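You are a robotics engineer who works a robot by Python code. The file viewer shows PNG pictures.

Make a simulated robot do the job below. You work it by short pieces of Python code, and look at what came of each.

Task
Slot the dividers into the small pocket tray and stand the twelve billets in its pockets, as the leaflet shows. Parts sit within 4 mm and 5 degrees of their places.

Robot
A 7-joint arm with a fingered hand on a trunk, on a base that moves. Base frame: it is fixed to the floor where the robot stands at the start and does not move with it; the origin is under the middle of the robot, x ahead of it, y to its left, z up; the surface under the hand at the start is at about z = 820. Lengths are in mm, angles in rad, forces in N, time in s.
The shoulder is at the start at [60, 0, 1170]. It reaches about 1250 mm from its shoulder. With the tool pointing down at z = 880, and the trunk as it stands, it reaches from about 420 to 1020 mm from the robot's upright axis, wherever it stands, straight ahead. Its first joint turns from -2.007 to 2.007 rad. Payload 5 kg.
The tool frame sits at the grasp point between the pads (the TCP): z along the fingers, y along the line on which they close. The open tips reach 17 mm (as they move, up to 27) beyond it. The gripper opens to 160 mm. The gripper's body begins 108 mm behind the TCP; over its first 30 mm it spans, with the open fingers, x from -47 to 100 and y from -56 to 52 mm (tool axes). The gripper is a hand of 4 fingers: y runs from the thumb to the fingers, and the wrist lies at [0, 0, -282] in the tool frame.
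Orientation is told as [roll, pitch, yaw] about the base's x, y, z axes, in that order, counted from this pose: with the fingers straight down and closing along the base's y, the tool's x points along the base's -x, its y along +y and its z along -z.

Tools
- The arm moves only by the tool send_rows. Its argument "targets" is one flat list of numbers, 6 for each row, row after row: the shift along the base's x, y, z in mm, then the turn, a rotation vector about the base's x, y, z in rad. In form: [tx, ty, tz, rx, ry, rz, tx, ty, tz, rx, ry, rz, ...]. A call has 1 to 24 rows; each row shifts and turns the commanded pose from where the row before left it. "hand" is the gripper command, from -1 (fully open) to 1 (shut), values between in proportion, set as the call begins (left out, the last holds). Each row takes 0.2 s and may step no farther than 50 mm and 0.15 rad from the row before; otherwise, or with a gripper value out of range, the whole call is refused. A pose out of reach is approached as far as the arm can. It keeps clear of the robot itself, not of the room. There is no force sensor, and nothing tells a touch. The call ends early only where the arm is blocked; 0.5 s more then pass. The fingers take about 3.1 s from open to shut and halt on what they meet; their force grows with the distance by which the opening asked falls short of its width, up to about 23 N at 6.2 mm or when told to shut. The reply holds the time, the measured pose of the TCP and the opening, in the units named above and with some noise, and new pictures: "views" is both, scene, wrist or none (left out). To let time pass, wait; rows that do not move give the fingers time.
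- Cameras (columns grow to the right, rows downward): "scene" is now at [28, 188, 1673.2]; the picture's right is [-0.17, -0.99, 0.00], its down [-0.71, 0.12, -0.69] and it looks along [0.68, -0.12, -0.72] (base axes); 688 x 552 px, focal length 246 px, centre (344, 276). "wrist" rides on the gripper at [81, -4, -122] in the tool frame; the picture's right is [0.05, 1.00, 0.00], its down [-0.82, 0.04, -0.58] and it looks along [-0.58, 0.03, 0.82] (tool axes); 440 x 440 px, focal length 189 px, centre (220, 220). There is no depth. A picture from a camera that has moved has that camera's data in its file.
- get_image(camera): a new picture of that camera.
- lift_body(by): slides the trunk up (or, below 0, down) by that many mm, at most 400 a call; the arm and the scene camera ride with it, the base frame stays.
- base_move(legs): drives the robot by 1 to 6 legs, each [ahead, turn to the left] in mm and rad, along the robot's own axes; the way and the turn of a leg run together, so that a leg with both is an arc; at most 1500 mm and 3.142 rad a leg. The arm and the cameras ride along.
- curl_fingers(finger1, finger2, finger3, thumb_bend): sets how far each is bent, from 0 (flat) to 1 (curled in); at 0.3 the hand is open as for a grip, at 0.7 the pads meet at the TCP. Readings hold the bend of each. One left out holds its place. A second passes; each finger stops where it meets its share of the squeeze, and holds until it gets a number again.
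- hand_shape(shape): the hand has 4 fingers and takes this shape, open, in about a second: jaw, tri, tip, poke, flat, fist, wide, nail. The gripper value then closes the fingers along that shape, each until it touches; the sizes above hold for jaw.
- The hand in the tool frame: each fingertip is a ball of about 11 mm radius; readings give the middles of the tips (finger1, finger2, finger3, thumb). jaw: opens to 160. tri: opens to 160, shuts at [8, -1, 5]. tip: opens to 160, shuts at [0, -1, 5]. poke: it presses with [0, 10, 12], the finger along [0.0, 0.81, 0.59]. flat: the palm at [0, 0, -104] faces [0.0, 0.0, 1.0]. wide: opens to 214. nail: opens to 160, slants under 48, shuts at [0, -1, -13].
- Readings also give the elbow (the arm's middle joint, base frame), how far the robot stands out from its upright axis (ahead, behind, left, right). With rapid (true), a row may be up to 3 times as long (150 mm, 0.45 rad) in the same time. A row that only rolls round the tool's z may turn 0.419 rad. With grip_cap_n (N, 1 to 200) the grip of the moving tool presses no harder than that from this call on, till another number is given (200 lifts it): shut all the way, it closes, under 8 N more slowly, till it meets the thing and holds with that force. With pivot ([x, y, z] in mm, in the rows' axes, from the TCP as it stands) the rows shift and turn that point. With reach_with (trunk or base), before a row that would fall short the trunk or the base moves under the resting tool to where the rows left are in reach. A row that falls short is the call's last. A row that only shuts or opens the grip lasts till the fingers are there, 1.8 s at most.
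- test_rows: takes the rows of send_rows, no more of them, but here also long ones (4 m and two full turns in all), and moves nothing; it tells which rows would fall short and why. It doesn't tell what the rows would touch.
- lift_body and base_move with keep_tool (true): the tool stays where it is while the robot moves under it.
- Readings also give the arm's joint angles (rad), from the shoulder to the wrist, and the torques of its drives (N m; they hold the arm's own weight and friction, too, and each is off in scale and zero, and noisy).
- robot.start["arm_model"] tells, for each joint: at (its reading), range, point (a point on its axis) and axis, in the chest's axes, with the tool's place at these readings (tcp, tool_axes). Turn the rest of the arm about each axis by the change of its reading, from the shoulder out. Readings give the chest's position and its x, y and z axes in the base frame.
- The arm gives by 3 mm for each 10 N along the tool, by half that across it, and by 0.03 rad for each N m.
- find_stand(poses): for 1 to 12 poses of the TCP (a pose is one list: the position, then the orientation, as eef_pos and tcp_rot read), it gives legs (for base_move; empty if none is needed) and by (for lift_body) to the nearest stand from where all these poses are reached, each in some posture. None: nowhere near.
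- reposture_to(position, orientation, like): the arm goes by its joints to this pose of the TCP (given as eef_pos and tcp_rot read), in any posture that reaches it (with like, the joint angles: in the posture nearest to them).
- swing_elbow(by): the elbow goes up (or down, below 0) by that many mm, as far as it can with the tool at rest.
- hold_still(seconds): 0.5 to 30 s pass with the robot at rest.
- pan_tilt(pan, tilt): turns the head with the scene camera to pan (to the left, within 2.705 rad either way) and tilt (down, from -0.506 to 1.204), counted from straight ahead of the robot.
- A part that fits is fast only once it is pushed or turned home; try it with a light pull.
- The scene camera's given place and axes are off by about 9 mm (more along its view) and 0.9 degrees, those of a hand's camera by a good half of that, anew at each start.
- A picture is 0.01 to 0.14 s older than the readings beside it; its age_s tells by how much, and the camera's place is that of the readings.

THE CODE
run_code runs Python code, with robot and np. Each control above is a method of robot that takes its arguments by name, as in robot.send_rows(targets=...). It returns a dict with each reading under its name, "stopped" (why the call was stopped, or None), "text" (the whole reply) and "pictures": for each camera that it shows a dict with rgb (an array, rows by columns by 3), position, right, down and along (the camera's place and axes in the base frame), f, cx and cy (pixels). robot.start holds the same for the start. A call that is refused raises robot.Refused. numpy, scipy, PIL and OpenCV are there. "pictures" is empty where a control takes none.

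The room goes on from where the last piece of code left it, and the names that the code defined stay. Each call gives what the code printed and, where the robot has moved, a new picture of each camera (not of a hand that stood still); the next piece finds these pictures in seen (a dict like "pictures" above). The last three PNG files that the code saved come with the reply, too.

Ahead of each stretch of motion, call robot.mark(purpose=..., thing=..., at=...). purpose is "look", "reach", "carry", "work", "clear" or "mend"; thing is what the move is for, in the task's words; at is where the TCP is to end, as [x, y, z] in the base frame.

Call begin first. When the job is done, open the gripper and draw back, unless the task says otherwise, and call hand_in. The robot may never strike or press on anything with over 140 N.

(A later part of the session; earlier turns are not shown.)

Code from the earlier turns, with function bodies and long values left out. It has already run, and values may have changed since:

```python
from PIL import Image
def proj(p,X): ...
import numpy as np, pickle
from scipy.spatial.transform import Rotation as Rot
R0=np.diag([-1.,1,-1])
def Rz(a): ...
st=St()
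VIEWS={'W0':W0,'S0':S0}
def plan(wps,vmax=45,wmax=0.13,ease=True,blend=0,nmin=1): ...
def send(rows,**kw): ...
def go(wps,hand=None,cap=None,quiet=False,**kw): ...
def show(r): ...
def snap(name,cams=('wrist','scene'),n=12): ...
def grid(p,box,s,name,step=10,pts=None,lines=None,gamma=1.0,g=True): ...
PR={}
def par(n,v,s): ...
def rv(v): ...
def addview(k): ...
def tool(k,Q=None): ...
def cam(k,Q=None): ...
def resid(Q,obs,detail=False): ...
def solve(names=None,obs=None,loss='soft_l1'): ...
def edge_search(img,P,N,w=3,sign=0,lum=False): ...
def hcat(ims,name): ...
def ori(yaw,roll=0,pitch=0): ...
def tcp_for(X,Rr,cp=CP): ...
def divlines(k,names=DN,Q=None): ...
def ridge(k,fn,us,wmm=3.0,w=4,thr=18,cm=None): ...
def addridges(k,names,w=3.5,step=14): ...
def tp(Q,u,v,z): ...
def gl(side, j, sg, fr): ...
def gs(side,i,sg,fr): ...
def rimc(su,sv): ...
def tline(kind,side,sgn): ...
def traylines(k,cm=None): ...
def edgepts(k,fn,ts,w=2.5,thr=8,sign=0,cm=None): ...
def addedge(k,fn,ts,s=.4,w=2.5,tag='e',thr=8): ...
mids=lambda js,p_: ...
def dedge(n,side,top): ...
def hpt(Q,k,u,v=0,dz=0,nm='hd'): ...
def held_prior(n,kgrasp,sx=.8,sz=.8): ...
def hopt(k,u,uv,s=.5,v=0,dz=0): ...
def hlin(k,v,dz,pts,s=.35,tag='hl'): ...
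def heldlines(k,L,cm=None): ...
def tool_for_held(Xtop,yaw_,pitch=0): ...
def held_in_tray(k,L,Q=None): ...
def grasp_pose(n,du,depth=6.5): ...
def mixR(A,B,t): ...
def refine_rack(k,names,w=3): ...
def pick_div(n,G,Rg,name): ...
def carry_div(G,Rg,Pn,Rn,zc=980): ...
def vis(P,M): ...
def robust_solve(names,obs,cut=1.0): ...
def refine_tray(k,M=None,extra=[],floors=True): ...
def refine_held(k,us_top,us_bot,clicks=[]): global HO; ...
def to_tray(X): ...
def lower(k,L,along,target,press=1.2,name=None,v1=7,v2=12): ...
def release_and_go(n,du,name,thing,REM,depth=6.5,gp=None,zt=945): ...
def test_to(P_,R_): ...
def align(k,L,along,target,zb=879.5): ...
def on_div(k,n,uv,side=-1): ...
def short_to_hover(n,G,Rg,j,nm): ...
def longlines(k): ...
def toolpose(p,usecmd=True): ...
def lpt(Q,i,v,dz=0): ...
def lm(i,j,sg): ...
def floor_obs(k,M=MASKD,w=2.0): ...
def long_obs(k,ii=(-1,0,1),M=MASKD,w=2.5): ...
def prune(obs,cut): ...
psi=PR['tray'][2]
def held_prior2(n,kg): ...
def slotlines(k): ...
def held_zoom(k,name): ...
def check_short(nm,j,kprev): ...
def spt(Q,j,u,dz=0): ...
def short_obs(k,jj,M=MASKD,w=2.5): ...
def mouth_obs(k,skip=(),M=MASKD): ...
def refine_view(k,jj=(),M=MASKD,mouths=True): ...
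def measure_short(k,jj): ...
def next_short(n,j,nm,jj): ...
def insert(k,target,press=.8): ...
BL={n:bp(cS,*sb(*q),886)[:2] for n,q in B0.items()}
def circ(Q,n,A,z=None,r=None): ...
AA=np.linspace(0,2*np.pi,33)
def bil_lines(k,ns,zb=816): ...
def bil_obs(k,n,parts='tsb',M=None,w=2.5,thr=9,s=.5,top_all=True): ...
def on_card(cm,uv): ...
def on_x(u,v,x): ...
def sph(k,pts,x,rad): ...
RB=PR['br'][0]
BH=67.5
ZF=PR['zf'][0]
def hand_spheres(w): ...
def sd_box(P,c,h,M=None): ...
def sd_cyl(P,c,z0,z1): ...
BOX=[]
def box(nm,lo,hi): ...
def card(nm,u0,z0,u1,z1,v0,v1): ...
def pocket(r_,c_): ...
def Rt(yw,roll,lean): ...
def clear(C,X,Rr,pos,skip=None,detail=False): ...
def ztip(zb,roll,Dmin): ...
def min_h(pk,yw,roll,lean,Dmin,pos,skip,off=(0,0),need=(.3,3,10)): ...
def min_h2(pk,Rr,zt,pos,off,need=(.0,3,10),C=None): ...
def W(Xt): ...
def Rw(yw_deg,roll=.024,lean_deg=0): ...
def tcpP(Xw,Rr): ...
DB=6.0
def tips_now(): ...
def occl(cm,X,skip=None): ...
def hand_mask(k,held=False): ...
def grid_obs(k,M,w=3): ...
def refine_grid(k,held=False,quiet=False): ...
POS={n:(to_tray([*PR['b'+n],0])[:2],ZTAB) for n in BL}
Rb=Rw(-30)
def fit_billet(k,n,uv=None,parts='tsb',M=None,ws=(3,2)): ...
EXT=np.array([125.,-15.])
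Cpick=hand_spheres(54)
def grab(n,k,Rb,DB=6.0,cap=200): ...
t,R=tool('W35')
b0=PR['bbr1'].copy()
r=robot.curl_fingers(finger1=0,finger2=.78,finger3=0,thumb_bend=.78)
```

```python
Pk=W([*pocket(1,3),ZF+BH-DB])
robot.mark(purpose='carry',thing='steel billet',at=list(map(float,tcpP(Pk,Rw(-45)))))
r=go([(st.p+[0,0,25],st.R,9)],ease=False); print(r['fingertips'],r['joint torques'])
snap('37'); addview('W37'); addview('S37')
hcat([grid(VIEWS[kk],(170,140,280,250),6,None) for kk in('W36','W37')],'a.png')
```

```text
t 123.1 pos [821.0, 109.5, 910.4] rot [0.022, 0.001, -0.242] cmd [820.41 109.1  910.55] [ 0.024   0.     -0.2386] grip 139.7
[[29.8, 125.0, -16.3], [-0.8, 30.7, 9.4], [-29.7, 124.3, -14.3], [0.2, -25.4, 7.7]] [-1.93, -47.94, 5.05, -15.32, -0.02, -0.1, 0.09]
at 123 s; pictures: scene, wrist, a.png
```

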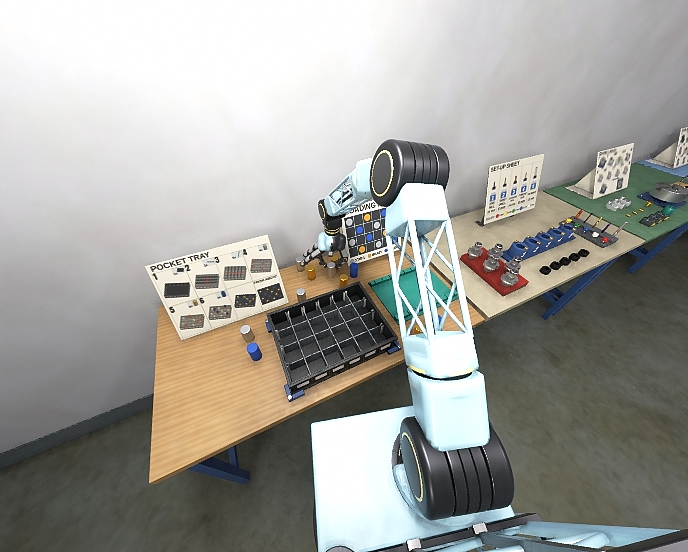

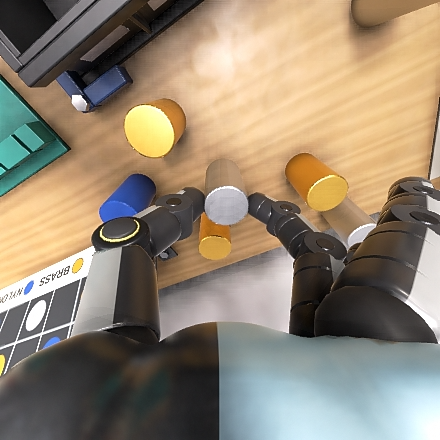

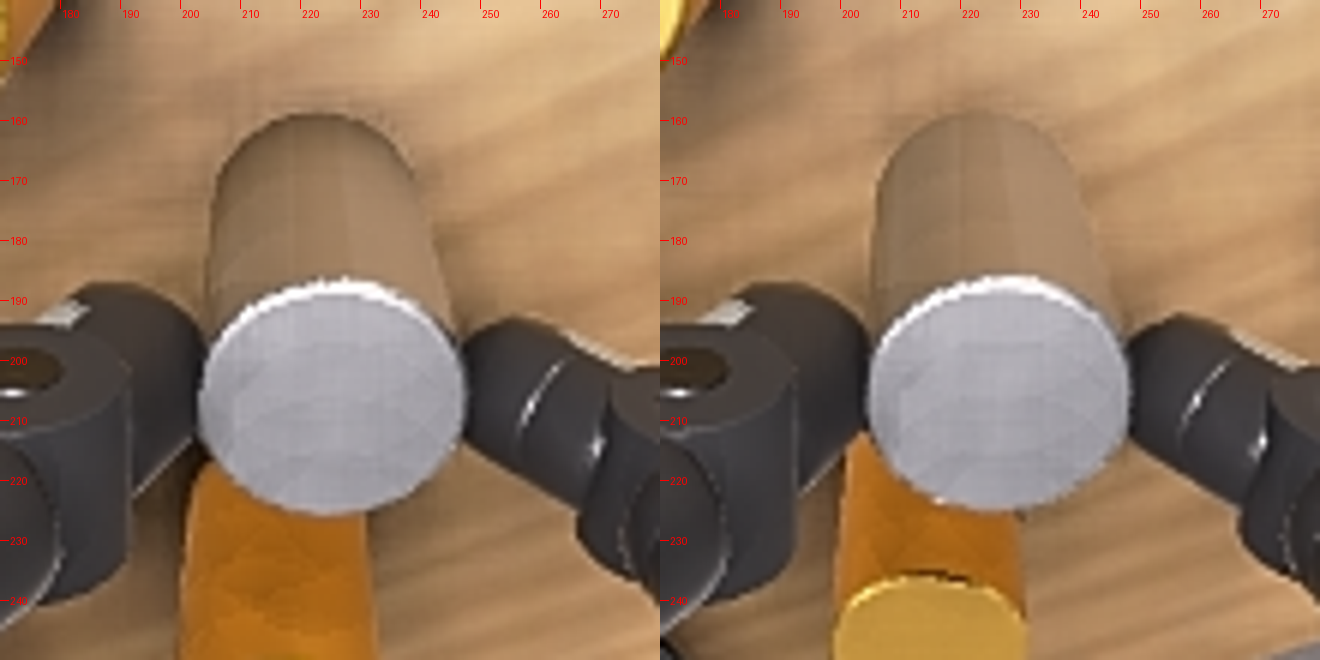

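```python
RB=PR['br'][0]; BH=PR['bz'][0]-PR['ztab'][0]; ZTAB=PR['ztab'][0]; print(RB,BH)
def hb(Q,k,A,h,rr):
    """held billet: angle A, depth h below the top, radius rr -> world"""
    t,R=tool(k,Q); q=Q['hb']; M=rv([q[3],q[4],0]); A,h,rr=np.broadcast_arrays(np.atleast_1d(A),h,rr)
    return (np.stack([rr*np.cos(A),rr*np.sin(A),h+0.],-1)@M.T+q[:3])@R.T+t
def fit_held_billet(k,x0=None,sx=.8,thr=5,show_=None):
    if x0 is not None: par('hb',x0,[sx,4,2.5,.06,.06])
    cm=cam(k); img=VIEWS[k]['rgb']
    for w_ in(4,2.5,1.8):
        t,R=tool(k); q=PR['hb']; o=rv([q[3],q[4],0]).T@(R.T@(cm['position']-t)-q[:3]); a0=np.arctan2(o[1],o[0]); beta=np.arccos(RB/np.hypot(o[0],o[1]))
        it=[(a0+np.pi+a,.3,RB-.4,0) for a in np.linspace(-(np.pi-beta)+.1,np.pi-beta-.1,17)]+[(a0+a,.5,RB-.4,0) for a in np.linspace(-beta+.3,beta-.3,7)]+[(a0+a,BH-.3,RB-.4,0) for a in np.linspace(-beta+.15,beta-.15,11)]+[(a0+s_*beta,h,RB,1) for s_ in(-1,1) for h in np.linspace(25,62,5)]
        it=np.array(it); P=proj(cm,hb(PR,k,*it.T[:3])); T=proj(cm,hb(PR,k,it[:,0]+.02*(1-it[:,3]),it[:,1]+it[:,3],it[:,2]))-P; T/=np.linalg.norm(T,axis=1)[:,None]; N=np.stack([-T[:,1],T[:,0]],1)
        qq,sn=edge_search(img,P,N,w_); ok=sn>thr; it=it[ok];qq=qq[ok];N=N[ok]
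        obs=[(k,lambda Q,cm:((proj(cm,hb(Q,k,*it.T[:3]))-qq)*N).sum(1),'f',qq,.45,'hb')]
        SD=solve(['hb'],obs)
    e=resid(PR,obs,True)[0]; print('  hb',np.array2string(PR['hb'],precision=3),'sd',np.array2string(SD['hb'],precision=3),'n',len(e),'low',int((it[:,1]>60).sum()),'rms',np.sqrt((e**2).mean()).round(2))
    c=to_tray(hb(PR,k,[0,0],np.array([0,BH]),0)); print('  top',c[0],'bottom',c[1])
    L=[proj(cm,hb(PR,k,AA,h,RB)) for h in(0,BH)]
    if show_: grid(VIEWS[k],(160,130,290,250),7,show_,lines=L,pts=qq,gamma=.8)
    return c
_solve=solve
import io,contextlib
def solve(*a,**k):
    with contextlib.redirect_stdout(io.StringIO()): return _solve(*a,**k)
c=fit_held_billet('W37',[0,3,2,-.024,0],show_='a.png')
def tool_for_billet(Xt,yw_deg,lean=None):
    """tool pose that holds the billet upright with its bottom middle at tray point Xt"""
    q=PR['hb']; M=rv([q[3],q[4],0]); Rt_=Rz(psi+np.radians(yw_deg))@R0@M.T
    return W(Xt)-Rt_@(q[:3]+M@[0,0,BH]),Rot.from_matrix(Rt_@R0)
def carry_billet(pk,yw,zb=886,ztrav=912,lift_first=True):
    Pn,Rn=tool_for_billet([*pocket(*pk),zb],yw); p0=st.p.copy(); Rc=st.R; zc=Pn[2]+ztrav-zb
    mid=lambda t,z:np.r_[((1-t)*p0+t*Pn)[:2],z]
    wps=[(mid(0,max(p0[2]+1,zc-14)),Rc,22),(mid(.1,zc),mixR(Rc,Rn,.1),32),(mid(.92,zc),Rn,38),(mid(1,zc-10),Rn,22),(Pn,Rn,14)]
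    return go(wps,blend=1,wmax=.12)
r=carry_billet((1,3),-45); print(r['fingertips'])
snap('38'); addview('W38'); addview('S38'); p1=refine_grid('W38',True); c=fit_held_billet('W38',PR['hb'].copy(),show_='b.png'); print('pocket',pocket(1,3))
grid(VIEWS['W38'],(0,0,440,330),3,'c.png',pts=p1,gamma=.8)
```

```text
18.859955330676314 67.4997079478751
  hb [0.476 4.355 2.08  0.034 0.002] sd [0.299 0.129 0.462 0.003 0.004] n 45 low 13 rms 0.39
  top [ 277.54 -124.77  908.62] bottom [ 276.94 -125.33  841.12]
t 126.1 pos [558.8, 129.6, 955.3] rot [0.033, -0.003, -0.495] cmd [560.13 130.86 955.43] [ 0.034  -0.0023 -0.5005] grip 139.7
[[29.8, 125.0, -16.3], [-0.8, 30.7, 9.4], [-29.7, 124.3, -14.3], [0.2, -25.4, 7.7]]
   [('T-1', 12, -0.4), ('T0', 11, 0.8), ('T1', 12, -0.2), ('S-2', 7, 0.0), ('S-1', 6, 0.1), ('S0', 9, -0.2), ('S1', 9, -0.3), ('S2', 6, 0.5)]
  act-cmd [-0.29 -0.78 -0.46] [ 1.14 -0.75  6.35]
  hb [ 0.85   4.549  1.882  0.038 -0.016] sd [0.296 0.125 0.458 0.003 0.004] n 44 low 13 rms 0.33
  top [ 33.8  -31.6  953.25] bottom [ 34.54 -32.62 885.77]
pocket [ 34.45 -31.34]
at 126 s; pictures: scene, wrist, a.png, b.png, c.png
```

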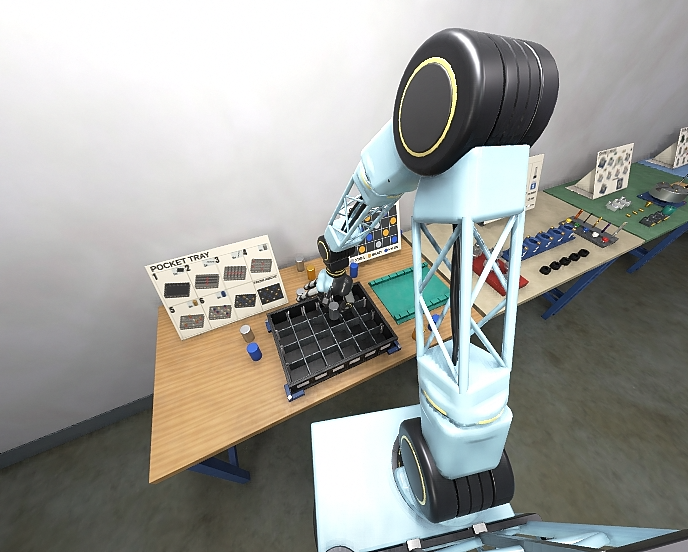

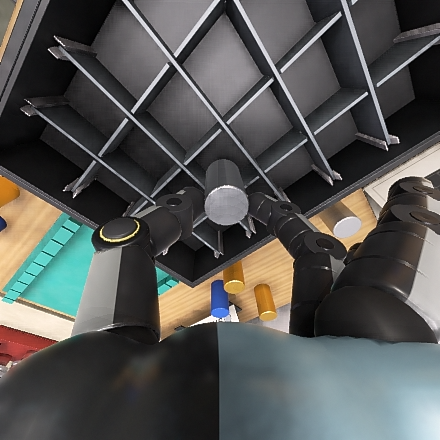

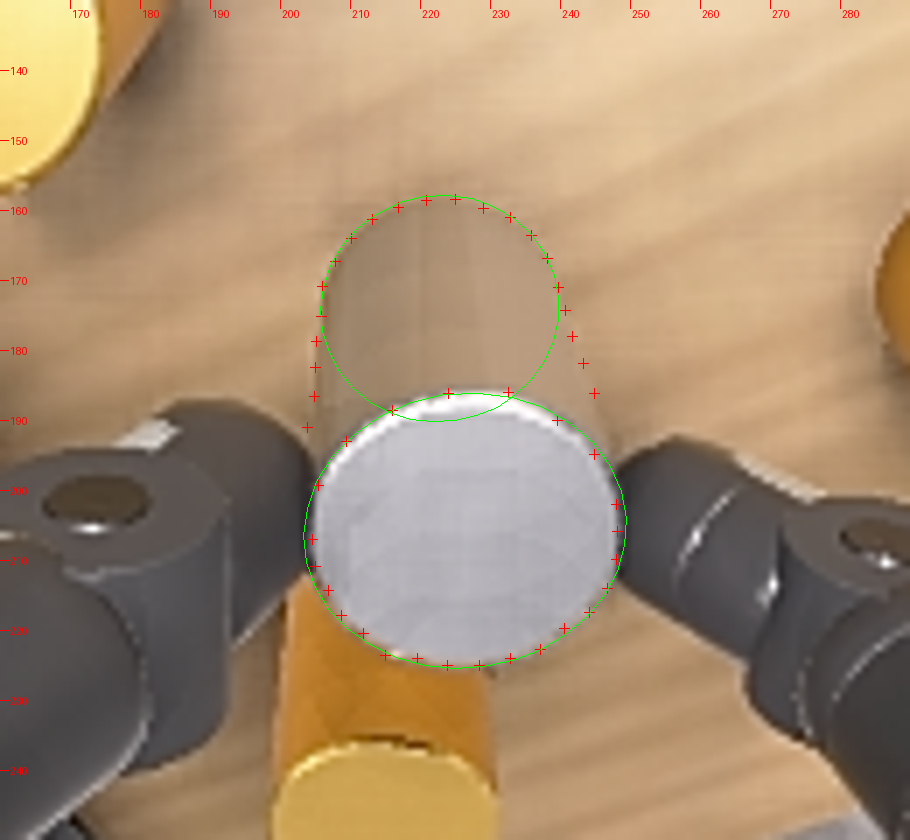

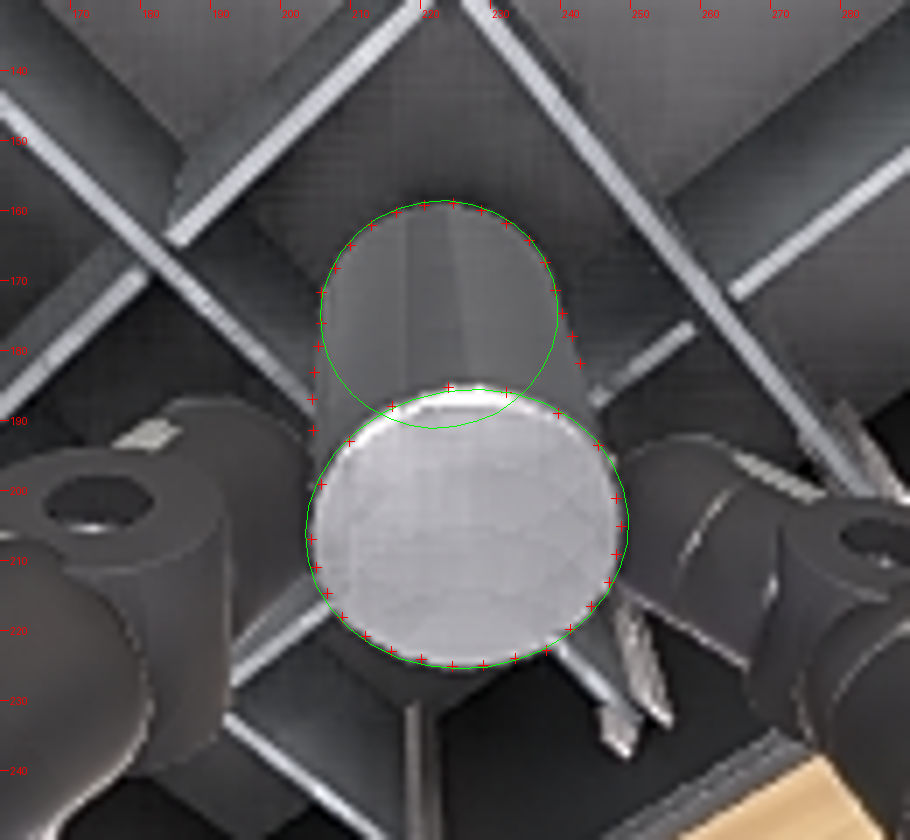

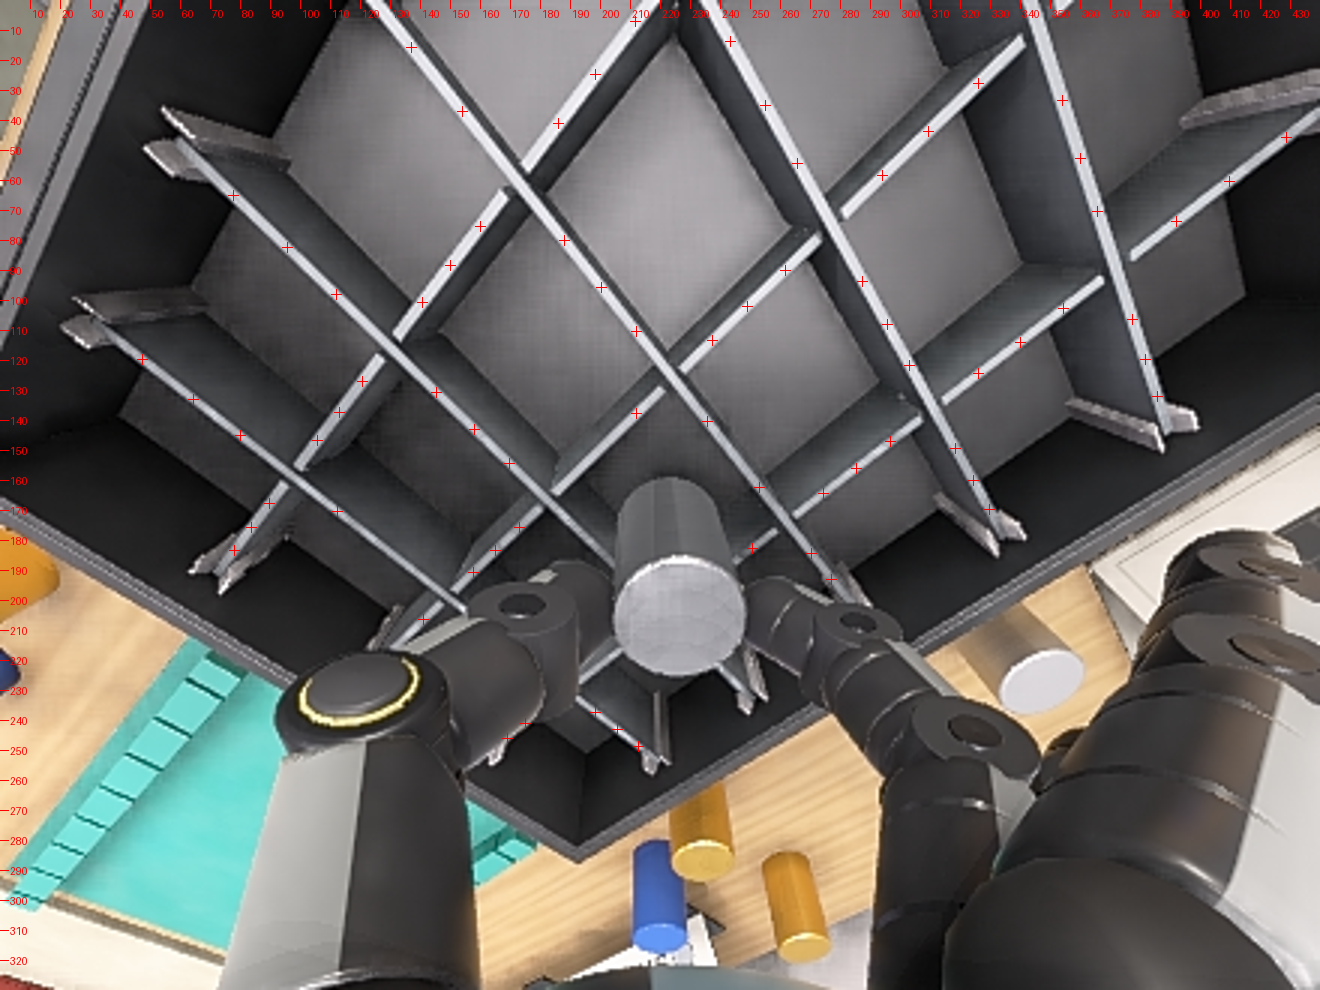

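```python
def lower_billet(k,pk,yw,h=0.0,off=(0,0)):
    t,R=tool(k); Pn,Rn=tool_for_billet([*(pocket(*pk)+off),ZF+h],yw)
    dv=(Rn*Rot.from_matrix(R@R0).inv()).as_rotvec(); d=Pn-t; print('  corr',d,dv*1000)
    steps=np.array([7,12,13,13,10,6,3.]); steps*=-d[2]/steps.sum()
    rows=np.zeros((7,6)); rows[:,2]=-steps; rows[:2,:2]=d[:2]/2; rows[:2,3:]=dv/2
    r=send(rows); show(r); print(r['fingertips'],r['joint torques']); return r
r=lower_billet('W38',(1,3),-45)
snap('39',('wrist',)); addview('W39'); refine_grid('W39',True); c=fit_held_billet('W39',PR['hb'].copy())
robot.mark(purpose='clear',thing='steel billet',at=list(map(float,st.p+[0,0,40])))
r=robot.curl_fingers(finger2=.565,thumb_bend=.595); st.last=r; show(r); print(r['fingertips'],r['bend'])
snap('40',('wrist',)); addview('W40'); refine_grid('W40',True); c=fit_held_billet('W40',PR['hb'].copy(),show_='b.png'); print('pocket',pocket(1,3))
```

```text
corr [  0.55   0.41 -63.55] [11.55 14.79 -6.01]
t 127.7 pos [560.4, 130.8, 892.7] rot [0.039, 0.013, -0.51] cmd [560.68 131.27 891.89] [ 0.037   0.0162 -0.5065] grip 139.6
[[29.8, 125.0, -16.3], [-0.8, 30.7, 9.4], [-29.7, 124.3, -14.3], [-0.3, -23.4, 7.4]] [-1.55, -33.72, 2.28, -8.25, 0.02, -0.15, 0.06]
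   [('T-1', 10, -0.2), ('T0', 6, 1.0), ('T1', 12, -0.2), ('S-2', 7, -0.0), ('S-1', 9, 0.2), ('S0', 6, -0.3), ('S1', 8, -0.5), ('S2', 4, 0.8)]
  act-cmd [-0.3  -0.4   1.15] [ 3.45 -2.75  0.02]
  hb [ 0.814  4.481  1.927  0.04  -0.014] sd [0.294 0.127 0.455 0.004 0.004] n 44 low 12 rms 0.37
  top [ 34.55 -31.06 891.31] bottom [ 34.55 -30.95 823.81]
t 129.0 pos [561.6, 130.5, 896.5] rot [0.033, 0.015, -0.51] cmd [560.68 131.27 891.89] [ 0.037   0.0162 -0.5065] grip 154.9
[[29.8, 125.0, -15.1], [-0.2, 35.8, 8.8], [-29.7, 126.3, -16.5], [0.1, -41.3, 6.9]] [0.02, 0.57, 0.0, 0.59]
   [('T-1', 10, -0.2), ('T0', 6, -0.1), ('T1', 12, 0.1), ('S-2', 8, -0.1), ('S-1', 10, 0.2), ('S0', 6, 0.1), ('S1', 8, 0.2), ('S2', 5, -0.4)]
  act-cmd [0.8  1.42 2.69] [-6.46 -0.54 -2.18]
  hb [ 1.331  3.873  3.974  0.04  -0.012] sd [0.307 0.126 0.469 0.004 0.004] n 42 low 12 rms 0.3
  top [ 35.35 -29.64 890.75] bottom [ 34.92 -30.01 823.25]
pocket [ 34.45 -31.34]
at 129 s; pictures: scene, wrist, b.png
```

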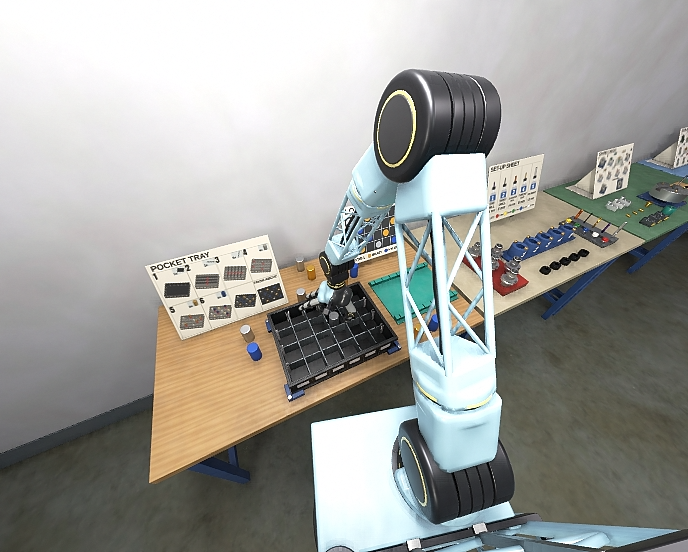

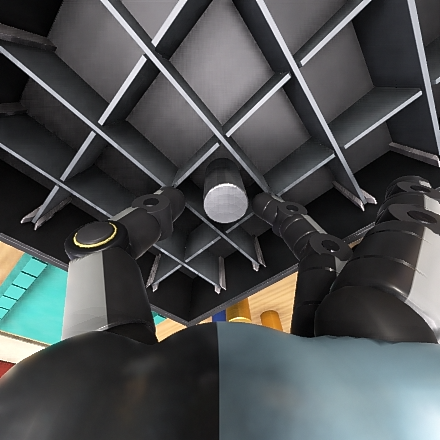

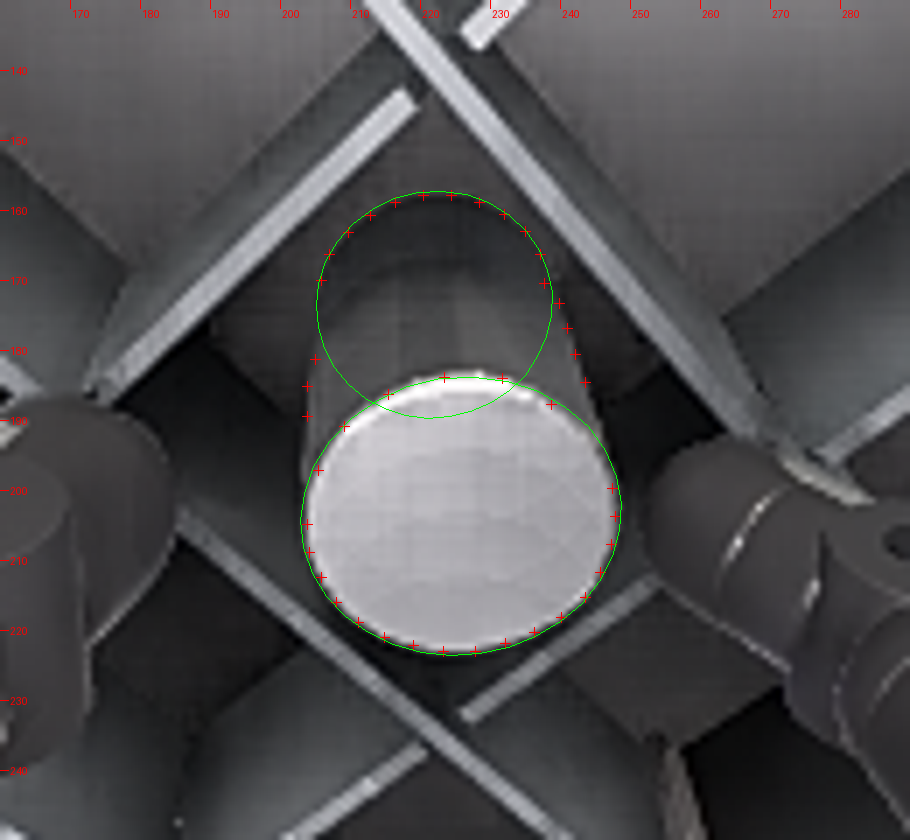

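```python
POS['st2']=(np.array([35.1,-29.9]),ZF); PR['bst2']=W([35.1,-29.9,0])[:2]
def hand_spheres(w,yc=0,slf=None):
    g=w/2; C=[]
    def cap(a,b,r0,r1,grp):
        a=np.array(a,float);b=np.array(b,float);n=max(2,int(np.linalg.norm(b-a)/(r0/3))+1)
        for t_ in np.linspace(0,1,n): C.append([*(a+t_*(b-a)),r0+t_*(r1-r0),grp])
    y=yc+g+11; s_=np.radians(43-(y-21.5)*.81); tip=[0,y,8.9]; dip=[0,y+25*np.sin(s_),8.9-25*np.cos(s_)]; f=(y-21.5)/68.5; pip=[0,52+18*f,-50.2-6.8*f]
    cap(tip,dip,11,11.5,0);cap(dip,pip,12,13,0);cap(pip,[0,40,-110],13,15,2)
    y=yc-g-13; f=(-y-24.5)/68; s_=np.radians(26-44*f); tip=[0,y,7.2]; ip=[0,y-24*np.sin(s_),7.2-24*np.cos(s_)]; mp=[0,-55-11*f,-53.8-4*f]
    cap(tip,ip,13,13.5,0);cap(ip,mp,14,15,0);cap(mp,[0,-36,-112],15,19,2)
    for x in(-30,30):
        cap([x,*EXT],[x,106,-30],11,11.5,1);cap([x,106,-30],[x,77.5,-62],12,13,1);cap([x,77.5,-62],[x,40,-110],13,15,1)
    for x in(-25,25):
        for y in(-30,27): cap([x,y,-128],[x,y*.6,-160],27,27,2)
    cap([40,-4,-170],[88,-4,-135],15,22,2);cap([0,0,-165],[0,0,-240],42,50,2);cap([0,0,-250],[0,0,-285],62,62,2)
    return np.array(C)
CPT=np.array([0,0,8.05]); Cpick=hand_spheres(54); Crel=hand_spheres(2*RB+6); ROLLB=.028; DB=6.0
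def pick_opts(n,lean=0,ys=range(-180,121,10),pos=None):
    pos=pos or POS
    return {y:round(min(np.array(clear(Cpick,np.r_[pos[n][0],ZTAB+BH-DB],Rt(np.radians(y),ROLLB,np.radians(lean)),pos,n))*[1,1,.6])) for y in ys}
def place_opts(pk,n,lean=0,ys=range(-180,121,10),pos=None):
    pos={k_:v for k_,v in (pos or POS).items() if k_!=n}
    return {y:round(min_h2(pk,Rt(np.radians(y),ROLLB,np.radians(lean)),ZF+BH-DB,pos,0,(0,4,10),Crel),1) for y in ys}
def tab(d,nm): print('%-12s'%nm,' '.join('%4g'%v for v in d.values()))
tab({y:y for y in range(-180,121,10)},'yaw')
for lean in(0,-8):
    for n in('st1','st3','st4'): tab(pick_opts(n,lean),'%s l%d'%(n,lean))
    for pk in[(3,3),(2,0),(0,0)]: tab(place_opts(pk,'st3',lean),'%s l%d'%(pk,lean))
```

```text
yaw          -180 -170 -160 -150 -140 -130 -120 -110 -100  -90  -80  -70  -60  -50  -40  -30  -20  -10    0   10   20   30   40   50   60   70   80   90  100  110  120
st1 l0        -21  -20  -17  -25  -40  -51  -59  -64  -64  -61  -64  -64  -59  -51  -40  -25   -7    8    7    7    6    5    4    3    3    2    1    0    1    2    1
st3 l0         19   12    9   10   10   10    6    3    1    0   -2  -15  -14  -14  -13  -15  -14   -8   11    5    4   13    3    5    6    3    1    1    1    3    6
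st4 l0          4   16    4    5   20   13    6    2    1    4    1    2    6   13   23   27   26   25   24   25   26   27   30   33   27   20   15   12   11   10    3
(3, 3) l0     1.6  1.6    2  2.4 13.4 19.1 21.1 21.5 21.9 21.9 21.9 21.5 21.1 19.1 13.4  2.4    2  1.6  1.6  1.6    2    2  5.3 14.2 17.9 19.1 19.5 19.5 19.5 19.1 17.9
(2, 0) l0    21.9 21.9 21.9 21.9 21.1 18.3  4.9    2    2    2    2    2  1.6 12.6 17.9 19.1 19.5 19.5 19.5 19.5 19.5 19.1 17.9 12.6  1.6    2    2    2    2    2  4.9
(0, 0) l0    21.9 21.9 21.9 21.9 21.1 18.3 17.9 19.1 19.5 19.5 19.5 19.1 17.9 14.2 17.9 19.1 19.5 19.5 19.5 19.5 19.5 19.1 17.9 19.1 21.1 21.5 21.9 21.9 21.9 21.5 21.1
st1 l-8       -33  -31  -27  -28  -42  -53  -61  -65  -65  -61  -64  -62  -57  -49  -37  -21   -4   16   25   21   18   15   13   11    7    4    1    0   -2   -6   -9
st3 l-8        15    4   -4   -2    4   10    7    3    1    0  -10  -15  -14  -13  -13  -14  -13   -3   16    0    0   13    7    8    5    2    1    1    2    4    7
st4 l-8         0   17    7   10   19    9    2   -1   -1    2    4    5    9   17   28   28   26   25   24   24   24   25   27   30   24   18   13   11   12    5   -1
(3, 3) l-8    1.6  1.6    2  2.4 13.4 19.1 21.1 21.5 21.9 21.9 21.9 21.5 21.1 19.1 13.4  2.4    2  1.6  1.6  1.6    2    2  6.9 14.2 17.9 19.1 19.5 19.5 19.5 19.1 17.9
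(2, 0) l-8   21.9 21.9 21.9 21.9 21.1 18.3  8.1  1.6    2    2    2  1.6  2.4 12.6 17.9 19.1 19.5 19.5 19.5 19.5 19.5 19.1 17.9 12.6  1.6  1.6    2    2    2  1.6  4.9
(0, 0) l-8   21.9 21.9 21.9 21.9 21.1 18.3 17.9 19.1 19.5 19.5 19.5 19.1 17.9 14.2 17.9 19.1 19.5 19.5 19.5 19.5 19.5 19.1 17.9 19.1 21.1 21.5 21.9 21.9 21.9 21.5 21.1
at 129 s; pictures: none, as the robot has not moved
```

```python
import inspect
print(st.p, st.R.as_rotvec() if hasattr(st.R,'as_rotvec') else st.R)
```

```text
[560.68 131.27 891.89] [ 0.04  0.01 -0.51]
at 129 s; pictures: none, as the robot has not moved
```

```python
w,s=snap('41')
Image.fromarray(np.clip(s['rgb'],0,255).astype(np.uint8)).resize((1376,1104),Image.BICUBIC).save('a.png')
Image.fromarray(np.clip(w['rgb'],0,255).astype(np.uint8)).resize((880,880),Image.BICUBIC).save('b.png')
print(BOX.__len__(), [b[0] for b in BOX])
print(Cpick.shape, Crel.shape)
```

```text
32 ['rim', 'rim', 'guide', 'guide', 'guide', 'guide', 'guide', 'guide', 'guide', 'guide', 'rim', 'rim', 'guide', 'guide', 'guide', 'guide', 'guide', 'guide', 'guide', 'guide', 'div', 'div', 'div', 'div', 'div', 'div', 'div', 'div', 'wall', 'plan', 'leaflet', 'planleg']
(161, 5) (162, 5)
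at 129 s; pictures: a.png, b.png
```

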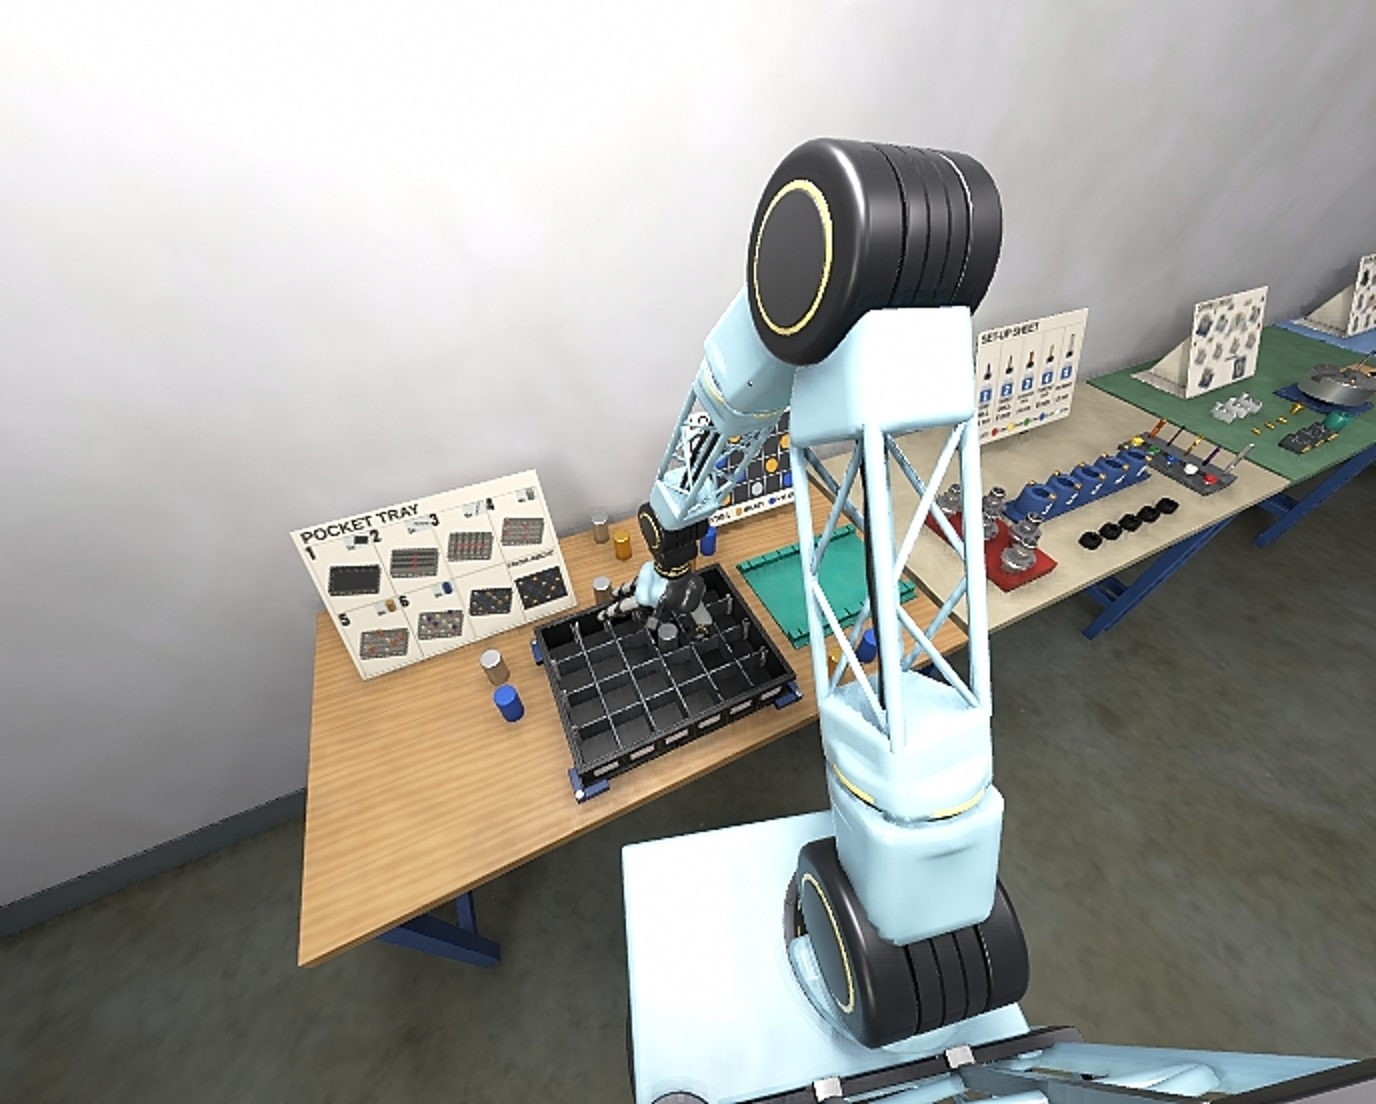

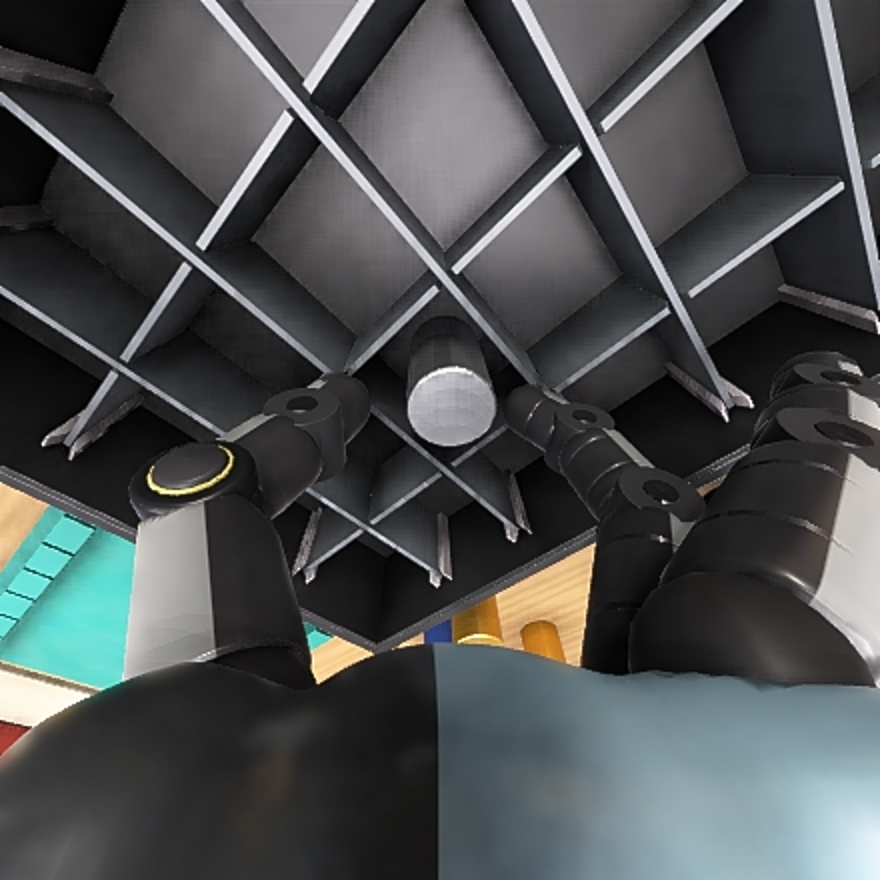

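```python
ys=range(-180,121,10)
print('%-12s'%'yaw',' '.join('%4g'%v for v in ys))
for n in ['st3','st4','st1']:
    tab(pick_opts(n),n)
tab(pick_opts('st1',-8),'st1 -8')
tab(place_opts((2,0),'st3'),'(2,0)')
tab(place_opts((3,3),'st1'),'(3,3)')
tab(place_opts((0,0),'st4'),'(0,0)')
def path_clear(rows,C,skip=None,p=None,R=None,pos=None,step=3):
    p=(st.p if p is None else p).copy(); R=st.R if R is None else R; out=[]
    for q in rows:
        w=[]
        for j in range(step):
            p=p+q[:3]/step; R=Rot.from_rotvec(q[3:]/step)*R
            w.append(clear(C,p+R.as_matrix()@R0@CPT,R,pos or POS,skip,True))
        out.append([min(x[g] for x in w) for g in range(3)]+[np.round(p)])
    return out
print(ROLLB,DB,CPT)
```

```text
yaw          -180 -170 -160 -150 -140 -130 -120 -110 -100  -90  -80  -70  -60  -50  -40  -30  -20  -10    0   10   20   30   40   50   60   70   80   90  100  110  120
st3            19   12    9   10   10   10    6    3    1    0   -2  -15  -14  -14  -13  -15  -14   -8   11    5    4   13    3    5    6    3    1    1    1    3    6
st4             4   16    4    5   20   13    6    2    1    4    1    2    6   13   23   27   26   25   24   25   26   27   30   33   27   20   15   12   11   10    3
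st1           -21  -20  -17  -25  -40  -51  -59  -64  -64  -61  -64  -64  -59  -51  -40  -25   -7    8    7    7    6    5    4    3    3    2    1    0    1    2    1
st1 -8        -33  -31  -27  -28  -42  -53  -61  -65  -65  -61  -64  -62  -57  -49  -37  -21   -4   16   25   21   18   15   13   11    7    4    1    0   -2   -6   -9
(2,0)        21.9 21.9 21.9 21.9 21.1 18.3  4.9    2    2    2    2    2  1.6 12.6 17.9 19.1 19.5 19.5 19.5 19.5 19.5 19.1 17.9 12.6  1.6    2    2    2    2    2  4.9
(3,3)         1.6  1.6    2  2.4 13.4 19.1 21.1 21.5 21.9 21.9 21.9 21.5 21.1 19.1 13.4  2.4    2  1.6  1.6  1.6    2    2  5.3 14.2 17.9 19.1 19.5 19.5 19.5 19.1 17.9
(0,0)        21.9 21.9 21.9 21.9 21.1 18.3 17.9 19.1 19.5 19.5 19.5 19.1 17.9 14.2 17.9 19.1 19.5 19.5 19.5 19.5 19.5 19.1 17.9 19.1 21.1 21.5 21.9 21.9 21.9 21.5 21.1
0.028 6.0 [0.   0.   8.05]
at 129 s; pictures: none, as the robot has not moved
```

```python
def plan_approach(n,yw,lean=0,up=48,zt=945,hov=30,tmid=.9):
    Rb=Rw(yw,ROLLB,lean); G=tcpP(np.r_[PR['b'+n],PR['bz'][0]-DB],Rb); p0=st.p.copy(); Rc=st.R
    mid=lambda t,z:np.r_[((1-t)*p0+t*G)[:2],z]
    zt=max(zt,p0[2]+up)
    wps=[(mid(0,max(p0[2]+1,min(p0[2]+30,zt-12))),Rc,18),(mid(.08,zt),mixR(Rc,Rb,.08),34),(mid(tmid,zt),Rb,45),(mid(1,max(zt-12,G[2]+hov+4)),Rb,22),(G+[0,0,hov],Rb,14)]
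    return wps,Rb,G
wps,Rb,G=plan_approach('st3',0,tmid=.8)
rows=plan(wps,blend=1,wmax=.14)
for q,o in zip(rows,path_clear(rows,Cpick,None)): print(np.round(q,2),o)
print(G)
```

```text
[ 0.    0.   10.81  0.    0.    0.  ] [(-78.3, 'wall'), (-61.6, 'wall'), (-102.4, 'wall'), array([561., 131., 903.])]
[ 2.63  2.26 17.03 -0.   -0.    0.01] [(-78.9, 'wall'), (-60.9, 'wall'), (-101.5, 'wall'), array([563., 134., 920.])]
[ 9.98  8.59 17.34 -0.   -0.    0.06] [(-74.7, 'wall'), (-57.2, 'wall'), (-96.2, 'wall'), array([573., 142., 937.])]
[16.92 14.56  7.36 -0.   -0.    0.11] [(-58.2, 'wall'), (-48.6, 'wall'), (-83.5, 'wall'), array([590., 157., 944.])]
[19.25 16.57  0.57 -0.   -0.    0.13] [(-33.9, 'wall'), (-36.3, 'wall'), (-83.5, 'wall'), array([609., 173., 945.])]
[19.37 16.67  0.   -0.   -0.    0.13] [(-7.0, 'wall'), (-22.9, 'wall'), (-84.9, 'wall'), array([629., 190., 945.])]
[19.37 16.67  0.   -0.   -0.    0.13] [(20.2, 'wall'), (-8.9, 'wall'), (-74.1, 'wall'), array([648., 207., 945.])]
[18.86 16.23 -0.79 -0.   -0.    0.12] [(34.9, 'wall'), (-1.5, 'wall'), (-53.5, 'wall'), array([667., 223., 944.])]
[17.33 14.91 -3.16 -0.   -0.    0.07] [(47.7, 'wall'), (5.0, 'wall'), (-33.1, 'wall'), array([684., 238., 941.])]
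[13.51 11.63 -6.59 -0.   -0.    0.02] [(61.1, 'wall'), (15.3, 'wall'), (-15.7, 'wall'), array([698., 249., 934.])]
[ 6.89  5.93 -8.55  0.    0.    0.  ] [(71.8, 'wall'), (25.4, 'wall'), (-4.1, 'wall'), array([705., 255., 926.])]
[ 1.53  1.32 -7.69  0.    0.    0.  ] [(76.9, 'wall'), (30.5, 'wall'), (1.0, 'wall'), array([706., 257., 918.])]
[706.33 256.61 888.21]
at 129 s; pictures: none, as the robot has not moved
```

```python
def path_clear(rows,C,skip=None,p=None,R=None,pos=None,step=3):
    p=(st.p if p is None else p).copy(); R=st.R if R is None else R; out=[]; Z=Rot.from_euler('z',-psi)
    for q in rows:
        w=[]
        for j in range(step):
            p=p+q[:3]/step; R=Rot.from_rotvec(q[3:]/step)*R
            w.append(clear(C,to_tray(p+R.as_matrix()@R0@CPT),Z*R,pos or POS,skip,True))
        out.append([min(x[g] for x in w) for g in range(3)]+[np.round(p)])
    return out
for q,o in zip(rows,path_clear(rows,Cpick,None)): print(np.round(q,2),o)
print(to_tray(G))
```

```text
[ 0.    0.   10.81  0.    0.    0.  ] [(1.6, 'div'), (11.3, 'rim'), (53.9, 'st2'), array([561., 131., 903.])]
[ 2.63  2.26 17.03 -0.   -0.    0.01] [(7.9, 'st2'), (24.2, 'rim'), (66.0, 'st2'), array([563., 134., 920.])]
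[ 9.98  8.59 17.34 -0.   -0.    0.06] [(20.2, 'st2'), (41.4, 'rim'), (81.5, 'st2'), array([573., 142., 937.])]
[16.92 14.56  7.36 -0.   -0.    0.11] [(28.8, 'st2'), (55.7, 'rim'), (90.7, 'st2'), array([590., 157., 944.])]
[19.25 16.57  0.57 -0.   -0.    0.13] [(33.9, 'st2'), (62.7, 'rim'), (94.0, 'st2'), array([609., 173., 945.])]
[19.37 16.67  0.   -0.   -0.    0.13] [(35.5, 'rim'), (61.9, 'rim'), (93.6, 'rim'), array([629., 190., 945.])]
[19.37 16.67  0.   -0.   -0.    0.13] [(32.1, 'rim'), (60.9, 'rim'), (91.3, 'rim'), array([648., 207., 945.])]
[18.86 16.23 -0.79 -0.   -0.    0.12] [(30.8, 'rim'), (59.7, 'rim'), (90.1, 'rim'), array([667., 223., 944.])]
[17.33 14.91 -3.16 -0.   -0.    0.07] [(32.2, 'rim'), (56.4, 'rim'), (89.9, 'rim'), array([684., 238., 941.])]
[13.51 11.63 -6.59 -0.   -0.    0.02] [(32.5, 'st3'), (41.5, 'leaflet'), (82.5, 'leaflet'), array([698., 249., 934.])]
[ 6.89  5.93 -8.55  0.    0.    0.  ] [(25.4, 'st3'), (30.1, 'leaflet'), (71.0, 'leaflet'), array([705., 255., 926.])]
[ 1.53  1.32 -7.69  0.    0.    0.  ] [(18.8, 'st3'), (24.9, 'leaflet'), (65.8, 'leaflet'), array([706., 257., 918.])]
[207.31  44.78 888.21]
at 129 s; pictures: none, as the robot has not moved
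```

```python
robot.mark(purpose='reach',thing='steel billet',at=[float(x) for x in G])
r=send(rows); show(r)
def hover_look(name,n,uv=None):
    snap(name); k='W'+name; addview(k); addview('S'+name)
    old=PR['b'+n].copy(); fit_billet(k,n,uv); print('  moved',PR['b'+n]-old,'tray',POS[n][0],'act-cmd',tool(k)[0]-st.p)
    grid(VIEWS[k],(0,0,440,440),2,'a.png',lines=bil_lines(k,[m for m in POS if POS[m][1]<820],ZTAB),g=False)
    return k
k=hover_look('42','st3')
print(r['fingertips'])
```

```text
t 131.9 pos [706.4, 257.2, 918.8] rot [0.028, 0.006, 0.282] cmd [706.33 256.61 918.21] [0.028 0.    0.285] grip 150.4
st3 [706.4  257.59] n 36 rms 0.43
  moved [0.14 0.76] tray [207.65  45.7 ] act-cmd [0.45 0.82 0.8 ]
[[29.4, 126.4, -15.3], [0.4, 39.4, 7.4], [-29.7, 126.3, -16.5], [-0.1, -35.1, 3.7]]
at 132 s; pictures: scene, wrist, a.png
```

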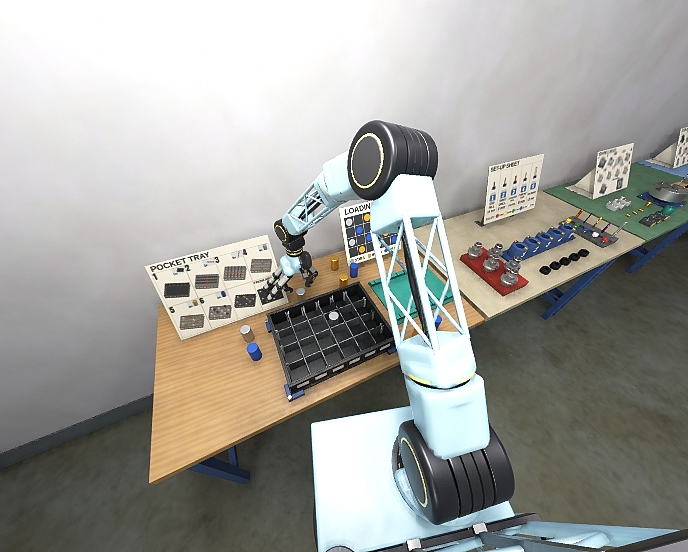

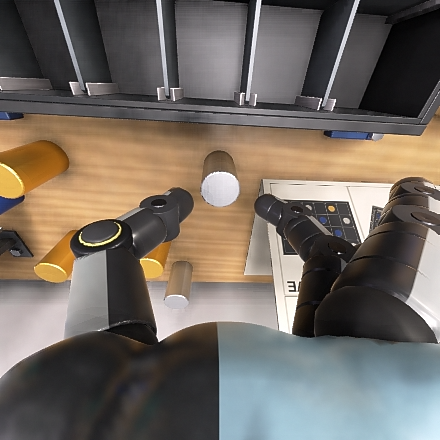

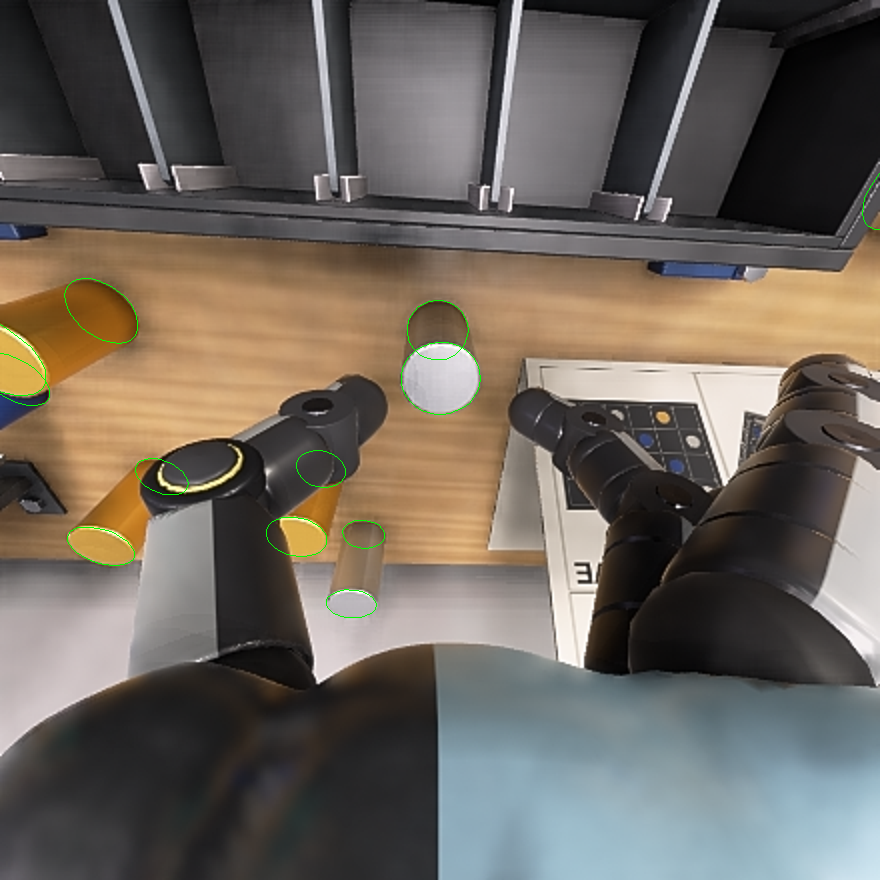

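```python
for L in st.log[-6:]: print(L['time_s'],L['bend'],L['fingertips'],L['grip_width'])
print(st.last['text'])
```

```text
118.3 [0.01, 0.57, 0.02, 0.56] [[30.5, 125.1, -15.0], [0.0, 37.2, 5.9], [-29.2, 124.4, -15.5], [-0.8, -40.4, 4.1]] 55.0
120.7 [0.17, 0.63, 0.23, 0.62] [[30.4, 105.7, -0.6], [0.6, 26.6, 6.2], [-29.8, 99.2, 2.6], [-0.1, -28.5, 4.6]] 32.8
123.1 [0.01, 0.59, 0.01, 0.66] [[29.8, 125.0, -16.3], [-0.8, 30.7, 9.4], [-29.7, 124.3, -14.3], [0.2, -25.4, 7.7]] 139.7
126.1 [0.01, 0.59, 0.01, 0.67] [[29.8, 125.0, -16.3], [-0.8, 30.7, 9.4], [-29.7, 124.3, -14.3], [0.2, -25.4, 7.7]] 139.7
127.7 [0.01, 0.59, 0.01, 0.67] [[29.8, 125.0, -16.3], [-0.8, 30.7, 9.4], [-29.7, 124.3, -14.3], [-0.3, -23.4, 7.4]] 139.6
131.9 [0.0, 0.56, 0.0, 0.59] [[29.4, 126.4, -15.3], [0.4, 39.4, 7.4], [-29.7, 126.3, -16.5], [-0.1, -35.1, 3.7]] 150.4
time_s: 131.9
eef_pos: [706.4, 257.2, 918.8]
tcp_rot: [0.028, 0.006, 0.282]
grip_width: 150.4
shape: fingers
bend: [0.0, 0.56, 0.0, 0.59]
fingertips: [[29.4, 126.4, -15.3], [0.4, 39.4, 7.4], [-29.7, 126.3, -16.5], [-0.1, -35.1, 3.7]]
joint angles: [-0.07, 0.757, 0.417, 1.707, -0.374, 0.759, -1.196]
joint torques: [-1.21, -40.11, 5.84, -10.56, 0.14, -0.19, 0.17]
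elbow: [431.7, 41.6, 1507.4]
joints allow a turn about the tool's z of: [5.236, -2.269]
trunk travel left (down, up): [-525.0, 465.0]
robot x, y, heading: [3.3, -1.8, 0.001]
stands out: [779.0, 310.0, 403.0, 350.0]
chest position: [0.6, 1.0, 1169.9]
chest axes: [[1.0, 0.0, -0.0002], [0.0, 1.0, -0.0003], [0.0002, 0.0003, 1.0]]
head pan, tilt: [-0.171, 0.806]
at 132 s; pictures: none, as the robot has not moved
```

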